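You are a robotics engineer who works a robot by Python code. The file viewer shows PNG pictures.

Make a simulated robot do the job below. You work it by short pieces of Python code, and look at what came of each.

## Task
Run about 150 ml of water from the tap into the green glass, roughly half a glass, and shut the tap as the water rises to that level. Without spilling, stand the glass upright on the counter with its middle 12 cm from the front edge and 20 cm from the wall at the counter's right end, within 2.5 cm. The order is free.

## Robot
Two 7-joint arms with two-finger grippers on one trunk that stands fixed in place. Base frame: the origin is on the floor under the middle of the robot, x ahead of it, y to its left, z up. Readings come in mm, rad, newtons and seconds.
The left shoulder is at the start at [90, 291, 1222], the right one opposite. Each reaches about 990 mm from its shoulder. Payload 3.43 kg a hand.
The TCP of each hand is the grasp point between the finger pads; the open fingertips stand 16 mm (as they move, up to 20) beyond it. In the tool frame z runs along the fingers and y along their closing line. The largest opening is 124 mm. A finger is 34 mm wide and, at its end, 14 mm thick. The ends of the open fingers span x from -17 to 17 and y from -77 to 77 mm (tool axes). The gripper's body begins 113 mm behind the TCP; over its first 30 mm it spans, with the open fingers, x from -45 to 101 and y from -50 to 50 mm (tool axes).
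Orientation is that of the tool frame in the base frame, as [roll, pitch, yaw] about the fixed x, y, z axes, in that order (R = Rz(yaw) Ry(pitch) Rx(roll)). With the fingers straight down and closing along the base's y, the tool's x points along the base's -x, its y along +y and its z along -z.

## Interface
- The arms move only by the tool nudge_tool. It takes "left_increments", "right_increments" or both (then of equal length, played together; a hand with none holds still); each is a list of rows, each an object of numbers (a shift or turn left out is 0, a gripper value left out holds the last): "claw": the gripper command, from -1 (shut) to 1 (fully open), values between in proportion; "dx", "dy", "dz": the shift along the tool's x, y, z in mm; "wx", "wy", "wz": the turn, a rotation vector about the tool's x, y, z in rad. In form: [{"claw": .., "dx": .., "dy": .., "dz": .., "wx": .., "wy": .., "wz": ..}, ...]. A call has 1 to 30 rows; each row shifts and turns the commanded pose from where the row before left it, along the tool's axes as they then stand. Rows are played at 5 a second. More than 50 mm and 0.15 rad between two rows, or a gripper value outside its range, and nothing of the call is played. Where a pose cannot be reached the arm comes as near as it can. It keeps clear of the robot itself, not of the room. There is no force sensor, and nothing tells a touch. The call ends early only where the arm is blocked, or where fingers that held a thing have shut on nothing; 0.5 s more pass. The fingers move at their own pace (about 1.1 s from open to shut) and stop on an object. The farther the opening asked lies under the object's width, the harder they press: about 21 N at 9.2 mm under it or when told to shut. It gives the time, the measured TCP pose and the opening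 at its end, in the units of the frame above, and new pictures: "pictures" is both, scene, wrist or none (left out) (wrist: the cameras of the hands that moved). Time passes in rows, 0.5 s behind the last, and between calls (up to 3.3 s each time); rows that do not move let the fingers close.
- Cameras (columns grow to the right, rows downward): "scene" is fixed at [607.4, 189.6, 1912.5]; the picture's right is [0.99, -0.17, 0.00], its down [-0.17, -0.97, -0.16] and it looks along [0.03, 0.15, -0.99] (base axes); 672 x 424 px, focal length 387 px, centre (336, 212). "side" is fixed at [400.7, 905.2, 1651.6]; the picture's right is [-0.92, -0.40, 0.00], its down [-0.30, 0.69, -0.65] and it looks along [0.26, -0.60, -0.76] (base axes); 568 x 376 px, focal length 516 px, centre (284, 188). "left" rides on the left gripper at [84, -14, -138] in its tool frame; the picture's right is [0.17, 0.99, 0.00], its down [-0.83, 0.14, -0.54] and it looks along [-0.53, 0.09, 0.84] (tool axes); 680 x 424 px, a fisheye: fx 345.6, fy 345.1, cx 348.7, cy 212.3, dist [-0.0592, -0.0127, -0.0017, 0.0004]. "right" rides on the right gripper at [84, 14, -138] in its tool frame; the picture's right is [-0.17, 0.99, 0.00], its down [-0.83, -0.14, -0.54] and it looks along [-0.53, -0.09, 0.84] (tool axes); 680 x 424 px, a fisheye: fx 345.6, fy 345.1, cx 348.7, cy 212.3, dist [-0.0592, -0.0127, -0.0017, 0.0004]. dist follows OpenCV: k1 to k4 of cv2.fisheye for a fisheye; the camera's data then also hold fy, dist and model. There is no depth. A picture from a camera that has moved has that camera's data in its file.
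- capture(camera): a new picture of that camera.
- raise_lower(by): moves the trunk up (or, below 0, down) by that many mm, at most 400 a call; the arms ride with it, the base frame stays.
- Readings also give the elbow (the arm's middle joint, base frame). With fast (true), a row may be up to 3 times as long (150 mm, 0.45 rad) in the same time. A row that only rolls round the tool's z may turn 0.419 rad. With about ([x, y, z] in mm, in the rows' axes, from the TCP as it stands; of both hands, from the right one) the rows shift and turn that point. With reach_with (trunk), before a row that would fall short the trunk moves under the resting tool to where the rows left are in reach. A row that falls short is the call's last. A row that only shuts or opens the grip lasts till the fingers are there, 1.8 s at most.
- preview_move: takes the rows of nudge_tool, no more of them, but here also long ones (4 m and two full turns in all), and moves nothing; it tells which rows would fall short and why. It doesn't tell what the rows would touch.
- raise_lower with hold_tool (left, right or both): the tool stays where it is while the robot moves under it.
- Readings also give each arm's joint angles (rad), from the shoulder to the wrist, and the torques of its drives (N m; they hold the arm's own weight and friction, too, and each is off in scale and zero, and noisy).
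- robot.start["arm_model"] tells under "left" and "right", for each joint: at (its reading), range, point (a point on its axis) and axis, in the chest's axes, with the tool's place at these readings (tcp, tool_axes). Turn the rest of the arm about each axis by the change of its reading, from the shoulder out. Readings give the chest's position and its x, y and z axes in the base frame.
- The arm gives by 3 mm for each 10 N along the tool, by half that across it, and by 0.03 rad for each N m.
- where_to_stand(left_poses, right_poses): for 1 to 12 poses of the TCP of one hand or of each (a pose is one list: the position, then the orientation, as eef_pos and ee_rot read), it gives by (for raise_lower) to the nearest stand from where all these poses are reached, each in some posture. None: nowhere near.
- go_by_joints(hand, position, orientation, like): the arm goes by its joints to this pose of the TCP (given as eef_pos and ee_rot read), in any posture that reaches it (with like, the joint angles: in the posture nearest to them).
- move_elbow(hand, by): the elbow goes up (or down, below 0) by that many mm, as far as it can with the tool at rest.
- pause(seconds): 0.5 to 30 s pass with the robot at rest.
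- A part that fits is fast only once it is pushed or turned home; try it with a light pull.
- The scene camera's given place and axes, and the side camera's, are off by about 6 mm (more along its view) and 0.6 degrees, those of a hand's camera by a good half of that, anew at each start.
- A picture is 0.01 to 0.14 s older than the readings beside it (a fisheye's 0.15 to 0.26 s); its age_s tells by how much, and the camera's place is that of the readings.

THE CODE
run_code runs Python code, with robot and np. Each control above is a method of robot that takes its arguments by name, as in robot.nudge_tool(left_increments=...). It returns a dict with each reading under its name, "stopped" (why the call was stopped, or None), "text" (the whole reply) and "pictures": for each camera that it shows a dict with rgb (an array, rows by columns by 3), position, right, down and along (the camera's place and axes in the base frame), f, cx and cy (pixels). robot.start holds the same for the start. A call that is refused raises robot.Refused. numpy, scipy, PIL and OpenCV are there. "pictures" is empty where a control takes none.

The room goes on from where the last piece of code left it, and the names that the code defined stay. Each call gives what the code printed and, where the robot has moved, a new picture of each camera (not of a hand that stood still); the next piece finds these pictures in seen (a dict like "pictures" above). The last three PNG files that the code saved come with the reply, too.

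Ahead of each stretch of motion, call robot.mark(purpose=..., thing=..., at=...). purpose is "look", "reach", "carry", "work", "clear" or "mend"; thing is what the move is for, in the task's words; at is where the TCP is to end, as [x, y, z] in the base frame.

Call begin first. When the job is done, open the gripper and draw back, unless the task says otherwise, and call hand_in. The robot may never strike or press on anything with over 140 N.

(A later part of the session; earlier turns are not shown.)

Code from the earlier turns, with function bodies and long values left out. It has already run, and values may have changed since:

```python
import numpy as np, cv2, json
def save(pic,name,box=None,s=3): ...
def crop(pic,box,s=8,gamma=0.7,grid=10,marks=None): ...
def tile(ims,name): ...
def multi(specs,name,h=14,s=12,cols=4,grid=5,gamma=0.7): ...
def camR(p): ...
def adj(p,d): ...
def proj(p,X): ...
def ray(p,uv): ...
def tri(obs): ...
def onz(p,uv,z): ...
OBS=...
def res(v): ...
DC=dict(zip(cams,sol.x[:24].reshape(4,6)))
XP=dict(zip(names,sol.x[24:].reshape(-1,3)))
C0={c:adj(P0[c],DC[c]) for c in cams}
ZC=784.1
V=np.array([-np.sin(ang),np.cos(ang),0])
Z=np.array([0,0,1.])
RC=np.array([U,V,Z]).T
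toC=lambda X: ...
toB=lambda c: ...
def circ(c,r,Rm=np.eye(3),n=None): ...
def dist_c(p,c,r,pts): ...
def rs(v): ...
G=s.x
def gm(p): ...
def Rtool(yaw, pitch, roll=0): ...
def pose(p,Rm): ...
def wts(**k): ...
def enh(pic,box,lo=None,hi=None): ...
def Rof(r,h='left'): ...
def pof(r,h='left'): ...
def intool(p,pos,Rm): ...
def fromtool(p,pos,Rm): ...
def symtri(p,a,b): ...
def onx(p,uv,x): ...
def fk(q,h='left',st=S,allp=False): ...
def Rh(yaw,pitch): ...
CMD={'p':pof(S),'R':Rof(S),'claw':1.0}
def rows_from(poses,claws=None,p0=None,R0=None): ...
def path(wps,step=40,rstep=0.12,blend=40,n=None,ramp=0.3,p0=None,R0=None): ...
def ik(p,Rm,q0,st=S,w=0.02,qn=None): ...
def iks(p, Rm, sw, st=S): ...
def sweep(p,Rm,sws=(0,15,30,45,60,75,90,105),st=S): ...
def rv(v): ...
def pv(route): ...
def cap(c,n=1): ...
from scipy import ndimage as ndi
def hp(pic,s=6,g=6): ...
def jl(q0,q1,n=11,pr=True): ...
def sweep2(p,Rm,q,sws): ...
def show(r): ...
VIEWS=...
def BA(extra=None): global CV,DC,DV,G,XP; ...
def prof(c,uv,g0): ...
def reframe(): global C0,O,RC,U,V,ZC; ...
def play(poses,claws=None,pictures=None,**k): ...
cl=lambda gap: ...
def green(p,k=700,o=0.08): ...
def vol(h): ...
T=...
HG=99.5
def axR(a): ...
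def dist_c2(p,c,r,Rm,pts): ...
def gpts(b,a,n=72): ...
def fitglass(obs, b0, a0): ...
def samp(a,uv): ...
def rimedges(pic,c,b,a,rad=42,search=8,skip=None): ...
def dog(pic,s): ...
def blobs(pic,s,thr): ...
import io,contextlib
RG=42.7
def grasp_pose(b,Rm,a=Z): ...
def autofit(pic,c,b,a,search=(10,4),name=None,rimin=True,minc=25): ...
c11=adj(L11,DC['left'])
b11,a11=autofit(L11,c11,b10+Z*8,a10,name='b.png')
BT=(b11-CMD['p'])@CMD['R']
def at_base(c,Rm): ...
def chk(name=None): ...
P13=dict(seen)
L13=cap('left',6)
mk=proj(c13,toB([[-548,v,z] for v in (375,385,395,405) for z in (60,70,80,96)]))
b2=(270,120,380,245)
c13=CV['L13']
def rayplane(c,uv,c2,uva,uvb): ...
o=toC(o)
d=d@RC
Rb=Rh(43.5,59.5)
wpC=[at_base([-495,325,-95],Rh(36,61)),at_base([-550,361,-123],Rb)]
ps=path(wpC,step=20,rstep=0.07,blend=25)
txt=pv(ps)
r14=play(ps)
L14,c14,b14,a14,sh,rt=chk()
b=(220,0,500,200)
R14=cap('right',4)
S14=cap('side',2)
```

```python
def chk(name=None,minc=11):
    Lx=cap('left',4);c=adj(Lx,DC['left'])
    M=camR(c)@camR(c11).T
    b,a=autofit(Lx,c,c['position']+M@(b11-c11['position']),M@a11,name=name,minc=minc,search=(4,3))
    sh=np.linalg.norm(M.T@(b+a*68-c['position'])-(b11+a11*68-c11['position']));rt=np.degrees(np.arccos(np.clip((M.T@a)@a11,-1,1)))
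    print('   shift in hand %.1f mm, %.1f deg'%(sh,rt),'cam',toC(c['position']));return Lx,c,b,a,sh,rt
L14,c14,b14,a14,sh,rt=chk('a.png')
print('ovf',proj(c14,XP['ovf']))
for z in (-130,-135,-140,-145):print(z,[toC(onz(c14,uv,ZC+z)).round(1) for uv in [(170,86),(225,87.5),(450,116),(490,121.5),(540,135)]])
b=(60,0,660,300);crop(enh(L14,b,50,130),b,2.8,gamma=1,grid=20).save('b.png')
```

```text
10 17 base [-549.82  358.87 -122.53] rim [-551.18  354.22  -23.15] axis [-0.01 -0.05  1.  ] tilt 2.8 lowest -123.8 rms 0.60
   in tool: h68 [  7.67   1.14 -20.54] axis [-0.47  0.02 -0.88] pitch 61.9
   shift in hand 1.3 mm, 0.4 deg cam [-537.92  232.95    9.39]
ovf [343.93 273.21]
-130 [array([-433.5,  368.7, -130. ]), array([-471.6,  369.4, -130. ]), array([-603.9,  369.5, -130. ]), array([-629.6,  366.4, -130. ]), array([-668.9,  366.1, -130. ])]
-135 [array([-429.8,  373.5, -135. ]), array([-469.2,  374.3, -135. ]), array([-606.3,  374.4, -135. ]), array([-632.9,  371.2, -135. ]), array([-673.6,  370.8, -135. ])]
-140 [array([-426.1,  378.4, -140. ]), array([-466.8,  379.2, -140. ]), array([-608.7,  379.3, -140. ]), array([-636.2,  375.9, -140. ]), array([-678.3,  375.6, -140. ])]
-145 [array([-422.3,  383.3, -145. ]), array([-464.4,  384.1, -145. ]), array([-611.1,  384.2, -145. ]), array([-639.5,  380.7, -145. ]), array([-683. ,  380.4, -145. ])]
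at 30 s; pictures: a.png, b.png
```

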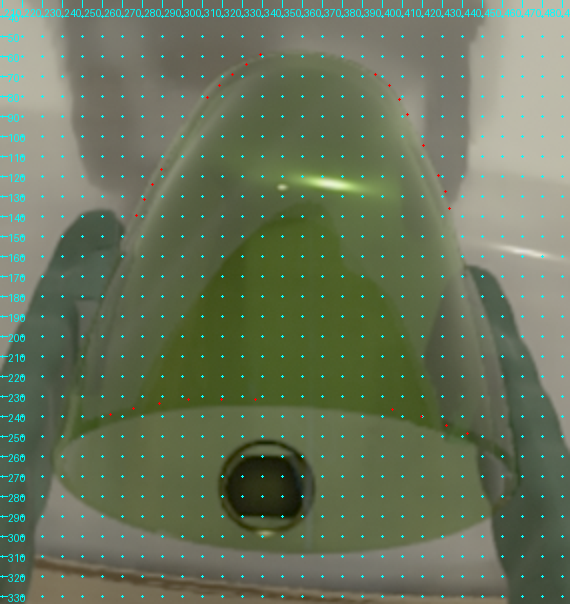

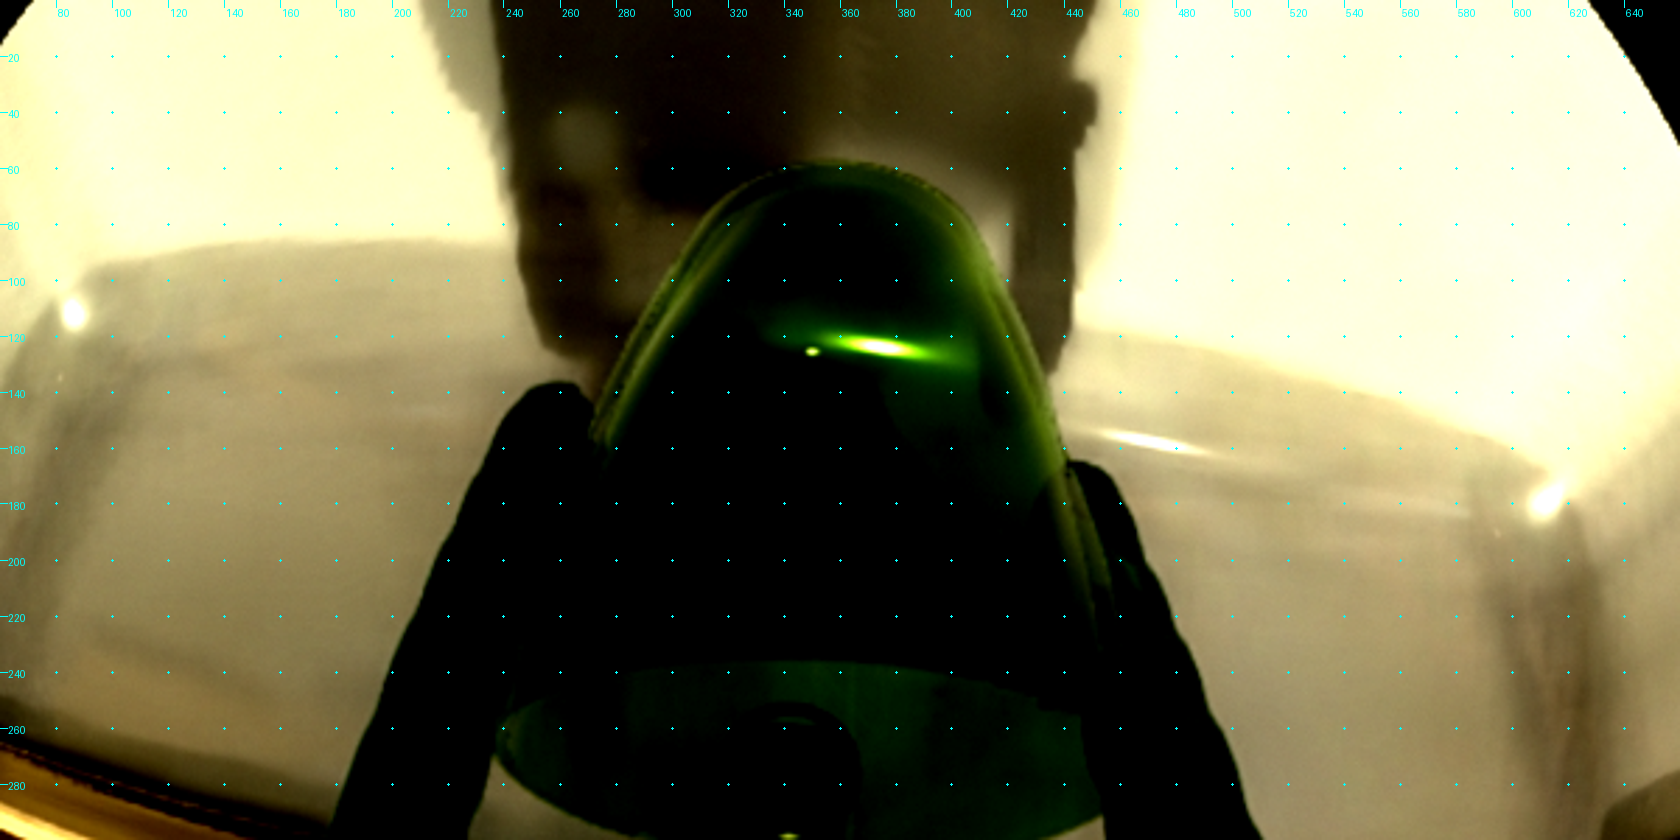

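```python
def Fz(r,r0):
    P,RR,pts,axs=fk(r['left_joint angles'],st=r,allp=True);X=P+RR@BT
    J=np.cross(axs,X-pts)[:,2]/1000;dt=np.array(r['left_joint torques'])-np.array(r0['left_joint torques']);w=1/np.array([.6,.5,.5,.4,.15,.15,.05])
    return -(J*w)@(dt*w)/((J*w)@(J*w))
r15=play(path([(CMD['p']-Z*9+V*1.2,CMD['R'])],n=4));print('F',Fz(r15,r14))
log=[r15];ref=r15 if Fz(r15,r14)<3 else r14
while Fz(log[-1],ref)<3 and len(log)<5:
    rr=play(path([(CMD['p']-Z*3,CMD['R'])],n=1));log.append(rr);print('F',Fz(rr,ref))
L15,c15,b15,a15,sh,rt=chk('a.png')
```

```text
t 31.1 stopped None pos [624.4 597.2 702.2] C [-550.    376.02  -77.26] gap 80.4
 err [ 0.14  1.5  -0.68] rot err deg [-0.27 -0.38  0.18]
 q [1.859, 1.014, -1.925, 1.456, -0.759, -0.579, 2.704] tau [20.92, 6.29, 8.92, 0.78, 0.52, -0.82, 0.03] elb [-780.  157.  367.] chest [73.2, 0.5, 1230.3]
F 0.4453262779508096
t 31.6 stopped None pos [624.6 595.5 699.5] C [-548.66  374.96  -79.96] gap 80.4
 err [ 0.34 -0.2  -0.38] rot err deg [-0.27 -0.38  0.18]
 q [1.852, 1.009, -1.923, 1.452, -0.754, -0.579, 2.704] tau [21.13, 6.64, 8.92, 0.87, 0.53, -0.91, 0.03] elb [-778.  157.  368.] chest [73.3, 0.5, 1230.3]
F -0.47255339142354386
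t 32.2 stopped None pos [624.9 597.1 699.5] C [-549.58  376.3   -79.96] gap 80.4
 err [0.64 1.4  2.62] rot err deg [-0.36 -0.27 -0.07]
 q [1.848, 1.007, -1.922, 1.445, -0.75, -0.576, 2.7] tau [18.82, 5.66, 7.86, 1.12, 0.54, -0.06, 0.07] elb [-778.  155.  368.] chest [72.6, -0.3, 1230.7]
F 4.579605592163477
12 22 base [-550.1   360.82 -135.36] rim [-551.67  356.94  -35.95] axis [-0.02 -0.04  1.  ] tilt 2.4 lowest -136.4 rms 0.61
   in tool: h68 [  7.45   1.41 -19.65] axis [-0.48  0.02 -0.88] pitch 61.5
   shift in hand 0.6 mm, 0.8 deg cam [-538.2   234.79   -2.71]
at 32 s; pictures: scene, left, side, a.png
```

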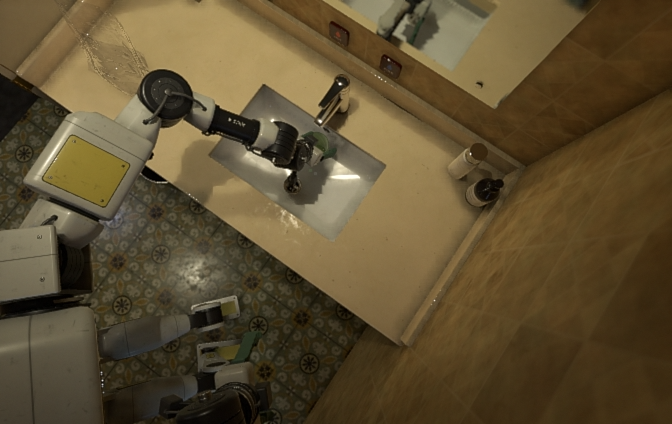

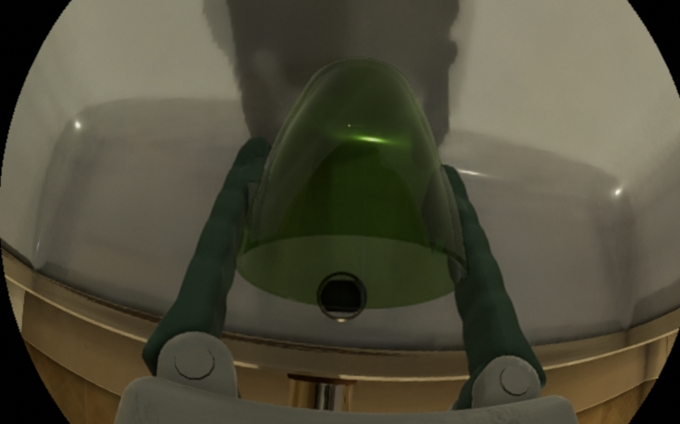

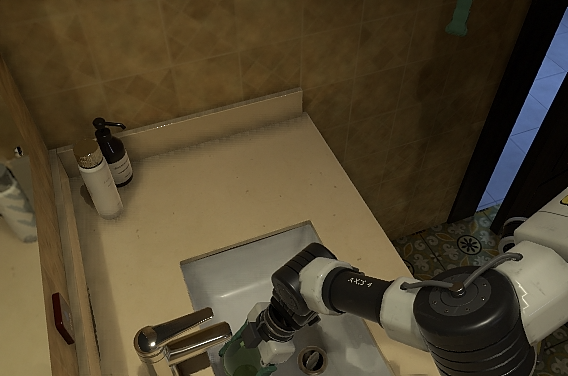

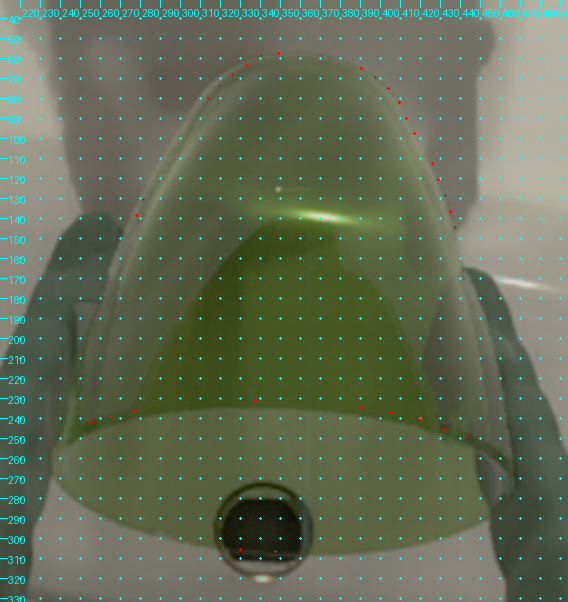

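```python
robot.mark(purpose='clear',thing='the green glass, standing under the tap',at=[float(x) for x in CMD['p']-CMD['R'][:,2]*100])
r16=play([(CMD['p'],CMD['R'])],[cl(106)])
L16,c16,b16,a16,sh,rt=chk()
b=(215,35,485,335);tile([crop(enh(L15,b,10,110),b,3.2,gamma=0.8,grid=20),crop(enh(L16,b,10,110),b,3.2,gamma=0.8,grid=20)],'a.png')
```

```text
t 33.0 stopped None pos [623.4 595.6 697.2] C [-549.59  374.18  -82.26] gap 105.5
 err [-0.86 -0.1   0.32] rot err deg [-0.36 -0.15 -0.07]
 q [1.847, 1.007, -1.922, 1.443, -0.747, -0.574, 2.7] tau [20.24, 7.0, 8.46, 1.05, 0.48, -0.61, 0.05] elb [-775.  156.  370.] chest [72.8, -0.0, 1230.6]
1 23 base [-551.22  361.85 -137.59] rim [-546.22  345.93  -39.5 ] axis [ 0.05 -0.16  0.99] tilt 9.7 lowest -141.8 rms 1.15
   in tool: h68 [ 14.09  -2.27 -21.4 ] axis [-0.37 -0.05 -0.93] pitch 68.5
   shift in hand 8.0 mm, 7.6 deg cam [-538.56  234.45   -3.62]
at 33 s; pictures: scene, left, side, a.png
```

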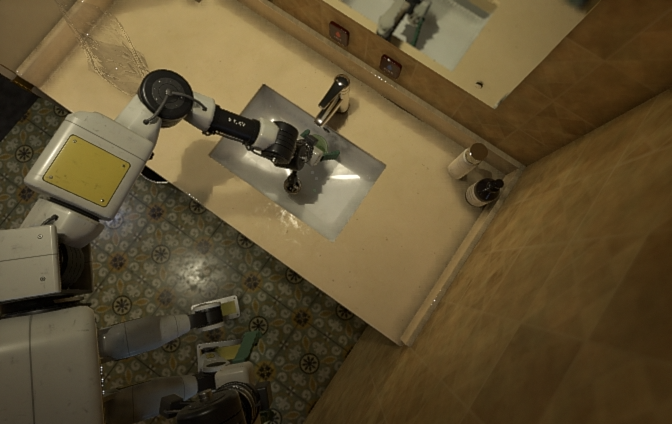

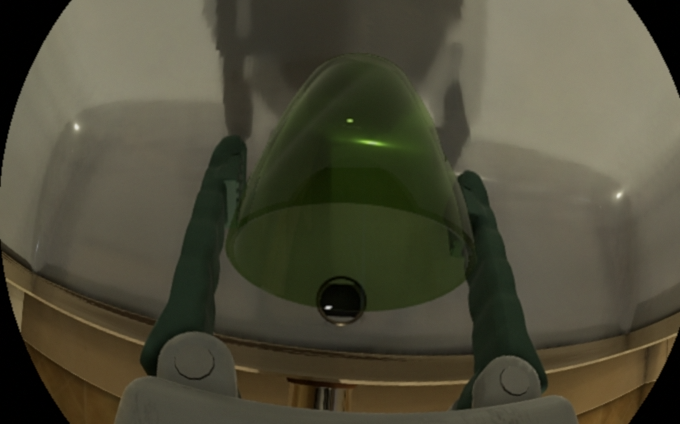

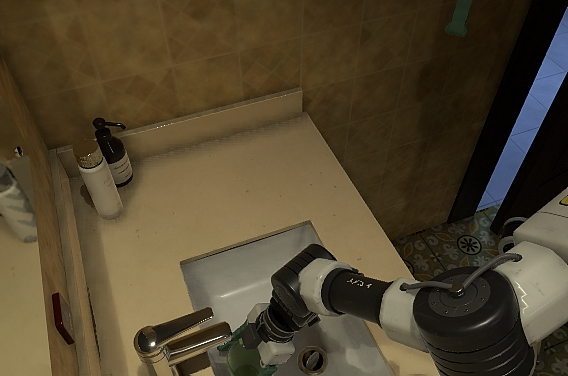

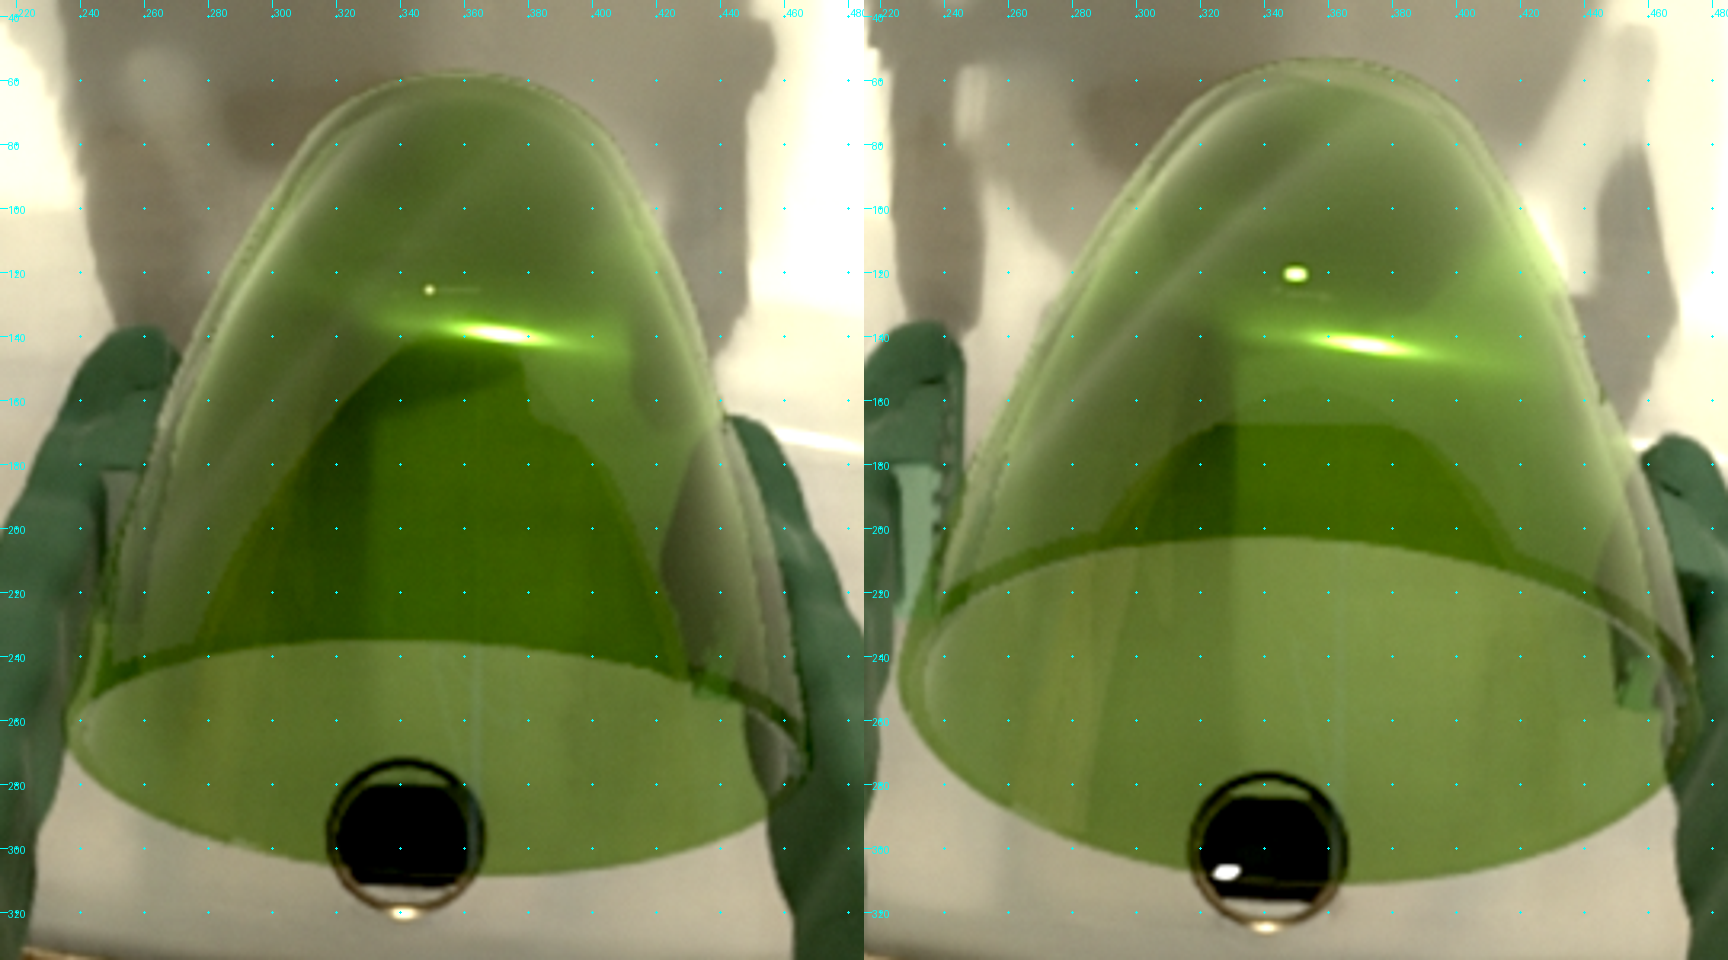

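```python
f=lambda X,Y:(215+(X-864)/3.2,35+Y/3.2)
rp=[f(899,675),f(1698,718),f(1400,883),f(1200,868),f(1050,823),f(950,760),f(1550,857),f(1650,798),f(1260,522),f(1060,543),f(1540,557),f(960,583),f(1640,610)]
sp=[f(1325,57),f(1250,72),f(1410,75),f(1197,110),f(1465,120),f(1110,220),f(1530,230),f(1040,330),f(1585,360)]
b16,a16=fitglass([(c16,rp,sp)],b16,a16)
f2=lambda X,Y:(215+X/3.2,35+Y/3.2)
fitglass([(c15,[f2(66,728),f2(811,765),f2(520,876),f2(300,858),f2(150,805),f2(700,852),f2(400,628),f2(200,640),f2(650,657)],[f2(455,71),f2(380,85),f2(540,88),f2(315,130),f2(610,140),f2(235,260),f2(680,290)])],b15,a15)
S16=cap('side',2);R16=cap('right',4);N16=cap('scene',2)
mk=lambda c:proj(c,np.r_[circ(b16+a16*HG,RG,axR(a16),50),circ(b16,25,axR(a16),30),toB([[-551,383,z] for z in range(-130,80,10)])])
tile([crop(S16,(205,315,285,376),9,marks=mk(C0['side'])),crop(R16,(570,100,630,170),8,marks=mk(adj(R16,DC['right']))),crop(N16,(295,110,350,175),8,marks=mk(C0['scene']))],'a.png')
print(toC(circ(b16+a16*HG,40.3,axR(a16)))[:,1].max())
```

```text
base [-549.39  359.86 -136.84] rim [-550.03  347.11  -38.16] axis [-0.01 -0.13  0.99] tilt 7.4 lowest -140.1 rms 1.48
base [-549.16  360.84 -135.2 ] rim [-551.17  356.64  -35.81] axis [-0.02 -0.04  1.  ] tilt 2.7 lowest -136.4 rms 1.05
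387.08218740841244
at 33 s; pictures: a.png
```

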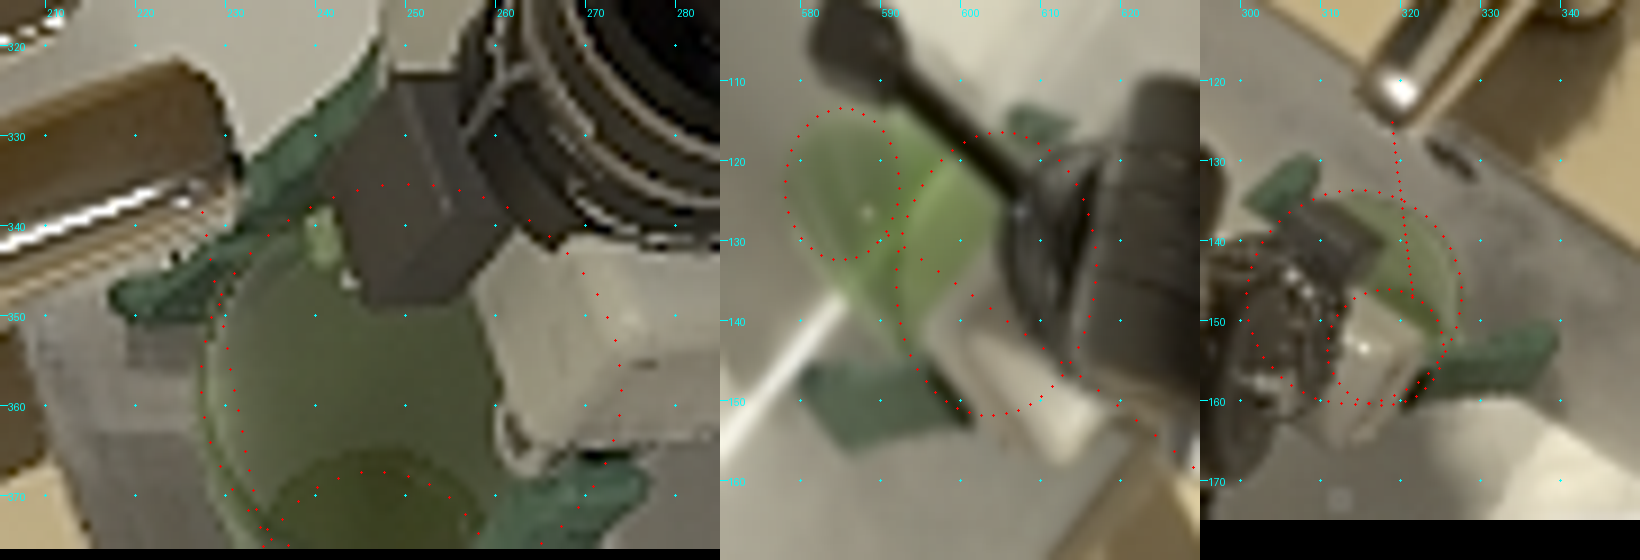

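```python
AP=np.array([5,0.3,-17.5])
pgr=grasp_pose(b16,CMD['R'],a16);print((pgr-CMD['p'])@RC)
robot.mark(purpose='mend',thing='the green glass, to stand it farther under the outlet',at=[float(x) for x in pgr+V*14+Z*3])
ps=path([(pgr,CMD['R'])],n=3)
r17=play(ps+[ps[-1]],[None]*3+[cl(74)])
L17,c17,b17,a17,sh,rt=chk()
p17=CMD['p'].copy()
r18=play([(p17+V*v+Z*z,CMD['R']) for v,z in ((0,3),(3,8),(10,10),(14,9),(14,6.5))])
L18,c18,b18,a18,sh,rt=chk();print('F',Fz(r18,r15))
log=[r18]
while Fz(log[-1],r15)<2.5 and len(log)<5:
    rr=play(path([(CMD['p']-Z*2.5,CMD['R'])],n=1));log.append(rr);print('F',Fz(rr,r15))
L19,c19,b19,a19,sh,rt=chk()
b=(215,35,485,335);tile([crop(enh(L17,b,10,110),b,3.2,gamma=0.8,grid=20),crop(enh(L19,b,10,110),b,3.2,gamma=0.8,grid=20)],'a.png')
```

```text
[ -0.09 -10.53   0.64]
t 35.0 stopped None pos [616.8 589.3 697.2] C [-549.83  365.06  -82.26] gap 81.0
 err [ 0.02  1.02 -0.32] rot err deg [-0.22 -0.21 -0.12]
 q [1.841, 1.016, -1.916, 1.482, -0.757, -0.6, 2.719] tau [20.21, 6.72, 8.37, 1.03, 0.31, -0.74, 0.06] elb [-779.  157.  366.] chest [73.0, 0.1, 1230.6]
0 9 base [-552.84  347.08 -134.24] rim [-548.23  349.3   -34.87] axis [0.05 0.02 1.  ] tilt 2.9 lowest -135.5 rms 1.24
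   in tool: h68 [  4.7    0.22 -22.99] axis [-0.53 -0.04 -0.85] pitch 58.0
   shift in hand 4.4 mm, 5.7 deg cam [-538.24  224.76   -5.52]
t 36.3 stopped None pos [626.  597.7 704.3] C [-549.22  377.5   -75.16] gap 81.0
 err [-0.64 -0.52  0.28] rot err deg [-0.25 -0.38 -0.07]
 q [1.848, 1.016, -1.902, 1.447, -0.763, -0.576, 2.69] tau [21.07, 7.19, 8.91, 0.94, 0.56, -0.91, 0.08] elb [-776.  157.  368.] chest [73.1, 0.2, 1230.6]
0 16 base [-551.19  367.46 -131.54] rim [-551.11  367.6   -32.04] axis [0. 0. 1.] tilt 0.1 lowest -131.6 rms 0.87
   in tool: h68 [  2.07   0.58 -15.85] axis [-0.51  0.   -0.86] pitch 59.1
   shift in hand 6.2 mm, 3.3 deg cam [-539.32  237.62    1.69]
F -0.5429204102886724
t 36.9 stopped None pos [626.1 597.6 703.2] C [-549.08  377.5   -76.26] gap 81.0
 err [-0.54 -0.62  1.68] rot err deg [-0.3  -0.38 -0.17]
 q [1.845, 1.016, -1.901, 1.445, -0.759, -0.576, 2.69] tau [19.28, 6.49, 8.22, 0.52, 0.54, -0.79, 0.03] elb [-778.  152.  368.] chest [72.5, -0.3, 1230.7]
F 1.7798993450091172
t 37.4 stopped None pos [625.7 597.2 702.8] C [-549.08  376.94  -76.66] gap 81.0
 err [-0.94 -1.02  3.78] rot err deg [-0.25 -0.5  -0.17]
 q [1.841, 1.016, -1.901, 1.445, -0.756, -0.576, 2.688] tau [17.59, 6.43, 7.19, 0.14, 0.46, -0.59, 0.04] elb [-779.  155.  367.] chest [71.4, -0.9, 1231.3]
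F 4.439580512404476
0 14 base [-549.76  367.43 -132.57] rim [-553.53  364.07  -33.2 ] axis [-0.04 -0.03  1.  ] tilt 2.9 lowest -133.9 rms 1.05
   in tool: h68 [  2.51   1.95 -14.91] axis [-0.48  0.04 -0.87] pitch 61.1
   shift in hand 6.5 mm, 1.4 deg cam [-539.34  234.93    1.4 ]
at 37 s; pictures: scene, left, side, a.png
```

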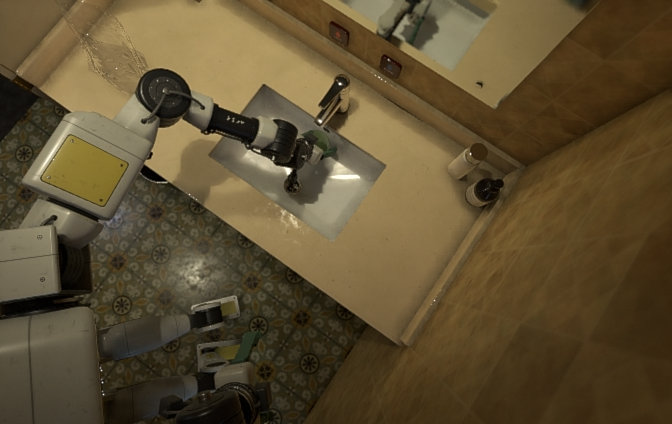

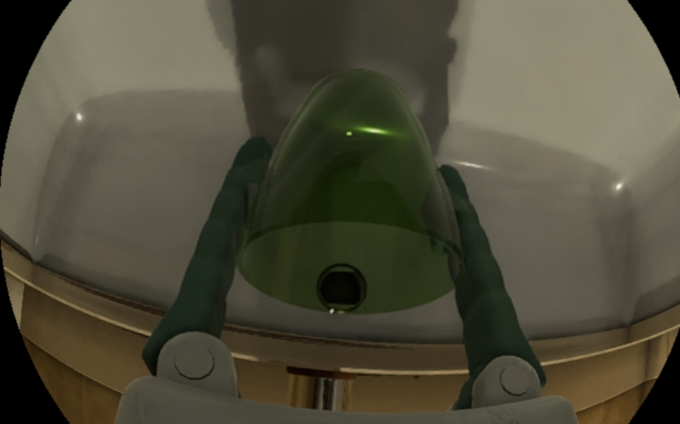

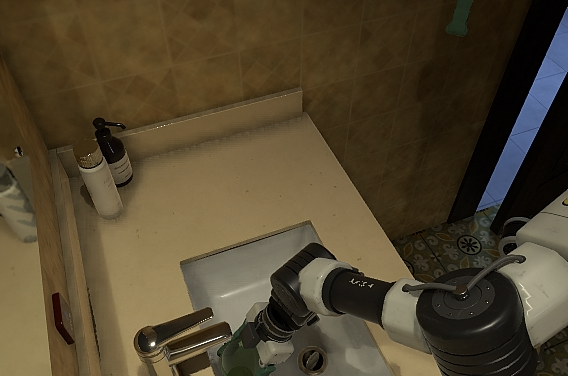

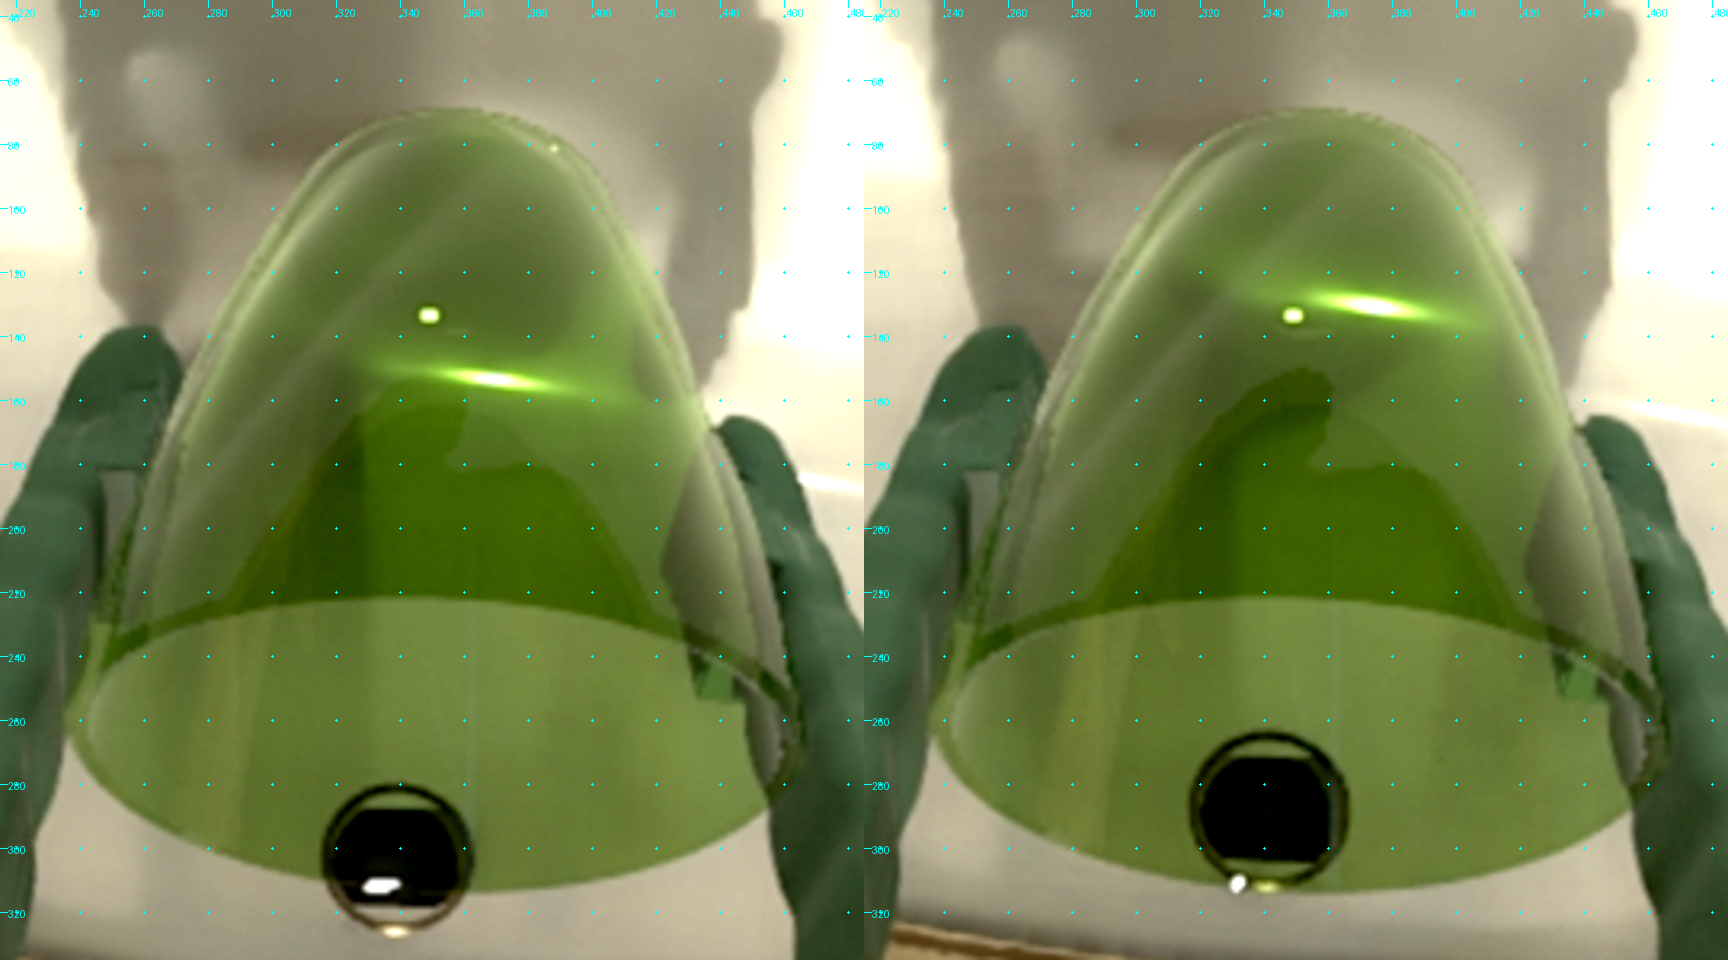

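```python
def ovfc(pic,guess):
    a=ndi.gaussian_filter(np.asarray(pic['rgb'],np.float32)[...,1],0.8);t=np.linspace(0,2*np.pi,90)
    from scipy.optimize import minimize
    def f(v):
        d=np.c_[np.cos(t),np.sin(t)];return -(np.log(samp(a,v[:2]+d*(v[2:4]+1))+5)-np.log(samp(a,v[:2]+d*(v[2:4]-1))+5)).mean()
    return minimize(f,np.r_[guess,24.5,24.5],method='Nelder-Mead',options={'initial_simplex':np.r_[guess,24.5,24.5]+np.r_[np.zeros((1,4)),np.eye(4)]}).x
r20=play(path([(CMD['p']-V*5,CMD['R'])],n=2));print('F',Fz(r20,r15))
L20=cap('left',4);c20=adj(L20,DC['left'])
for n,p,g,r in (('16',L16,(341.3,301),r16),('17',L17,(338.5,303.5),r17),('19',L19,(341.3,288.3),log[-1]),('20',L20,(341,295),r20)):
    print(n,ovfc(p,np.array(g)),toC(adj(p,DC['left'])['position']),toC(pof(r)),toC(fk(r['left_joint angles'],st=r)[0]))
b=(215,35,485,335);tile([crop(enh(L19,b,10,110),b,3.2,gamma=0.8,grid=20),crop(enh(L20,b,10,110),b,3.2,gamma=0.8,grid=20)],'a.png')
```

```text
t 38.0 stopped None pos [621.9 594.8 699.2] C [-550.09  372.56  -80.26] gap 81.0
 err [-1.22  0.13  0.18] rot err deg [-0.3  -0.38 -0.17]
 q [1.836, 1.016, -1.899, 1.456, -0.756, -0.586, 2.695] tau [19.66, 6.64, 8.25, 0.1, 0.47, -0.76, 0.03] elb [-780.  155.  367.] chest [72.5, -0.9, 1229.9]
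F 1.542570378662178
16 [341.31 300.61  25.19  24.28] [-538.56  234.45   -3.62] [-549.59  374.18  -82.26] [-548.86  375.04  -82.33]
17 [339.21 303.02  23.73  22.97] [-538.24  224.76   -5.52] [-549.83  365.06  -82.26] [-548.41  363.96  -82.82]
19 [341.61 287.9   25.13  24.21] [-539.34  234.93    1.4 ] [-549.08  376.94  -76.66] [-550.77  375.83  -77.44]
20 [341.32 294.57  24.96  24.16] [-537.51  233.51   -2.6 ] [-550.09  372.56  -80.26] [-548.85  371.85  -81.21]
at 38 s; pictures: scene, left, side, a.png
```

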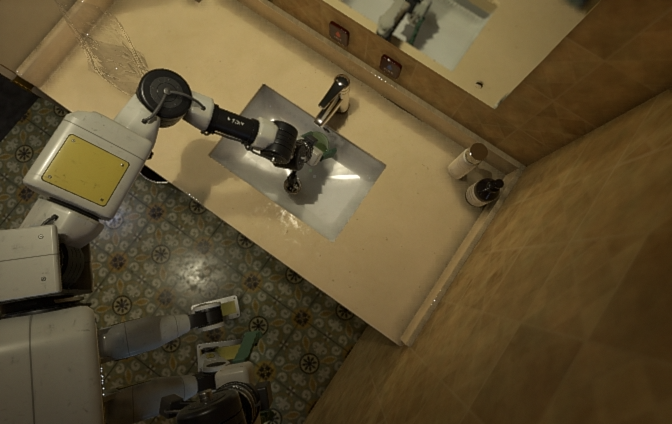

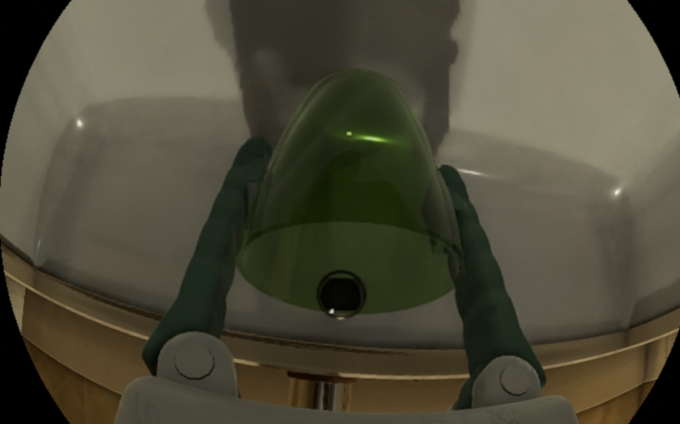

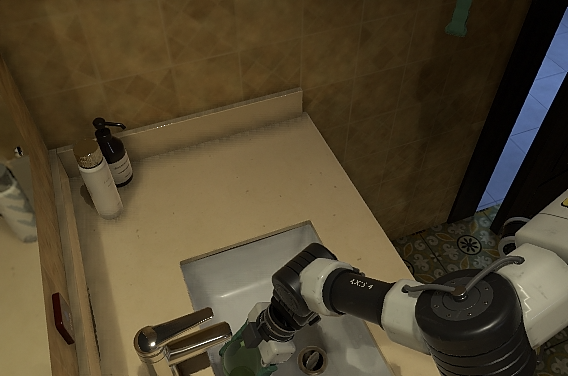

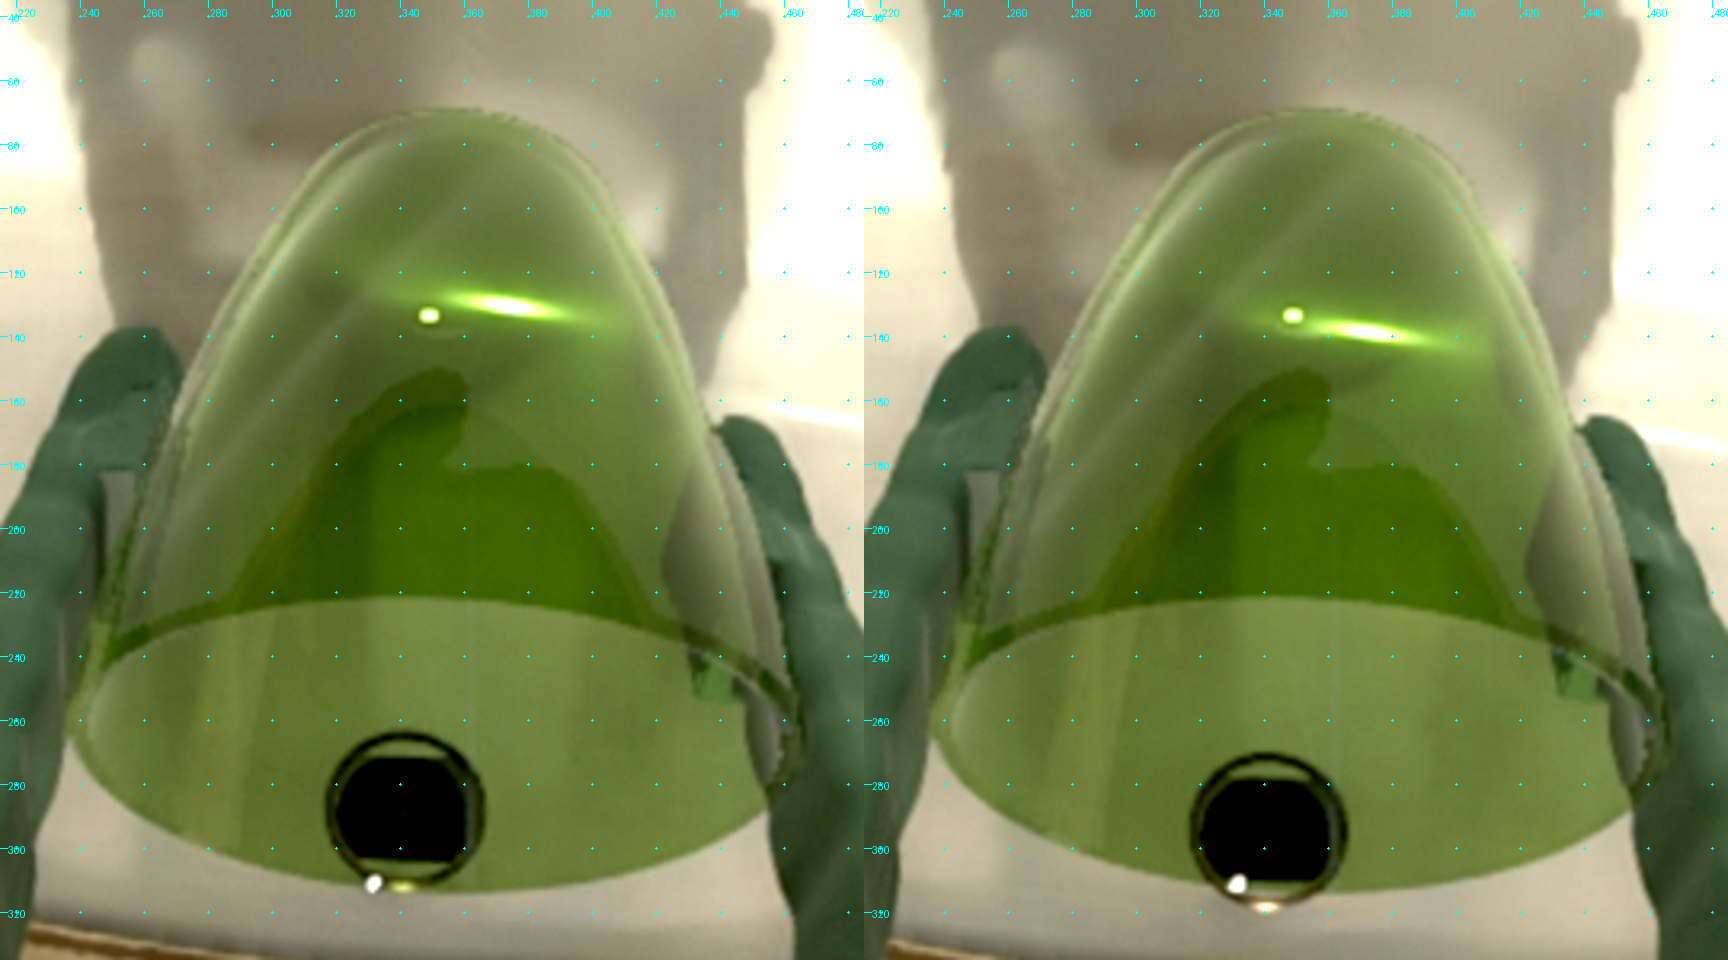

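```python
robot.mark(purpose='clear',thing='the green glass, standing under the tap',at=[float(x) for x in CMD['p']-CMD['R'][:,2]*90])
r21=play([(CMD['p'],CMD['R'])],[cl(108)])
L21=cap('left',5);c21=adj(L21,DC['left'])
b=(215,35,485,335);tile([crop(enh(L20,b,10,110),b,3.2,gamma=0.8,grid=20),crop(enh(L21,b,10,110),b,3.2,gamma=0.8,grid=20)],'a.png')
S21=cap('side',2)
tile([crop(S16,(205,315,285,376),10,grid=5),crop(S21,(205,315,285,376),10,grid=5)],'b.png')
```

```text
t 39.0 stopped None pos [622.4 593.5 699.7] C [-548.82  371.99  -79.76] gap 108.5
 err [-0.72 -1.17  0.68] rot err deg [-0.3  -0.38 -0.17]
 q [1.834, 1.014, -1.899, 1.454, -0.754, -0.586, 2.693] tau [20.22, 6.41, 8.52, 1.05, 0.38, -0.69, 0.09] elb [-780.  155.  367.] chest [72.6, -0.8, 1229.9]
at 39 s; pictures: scene, left, side, a.png, b.png
```

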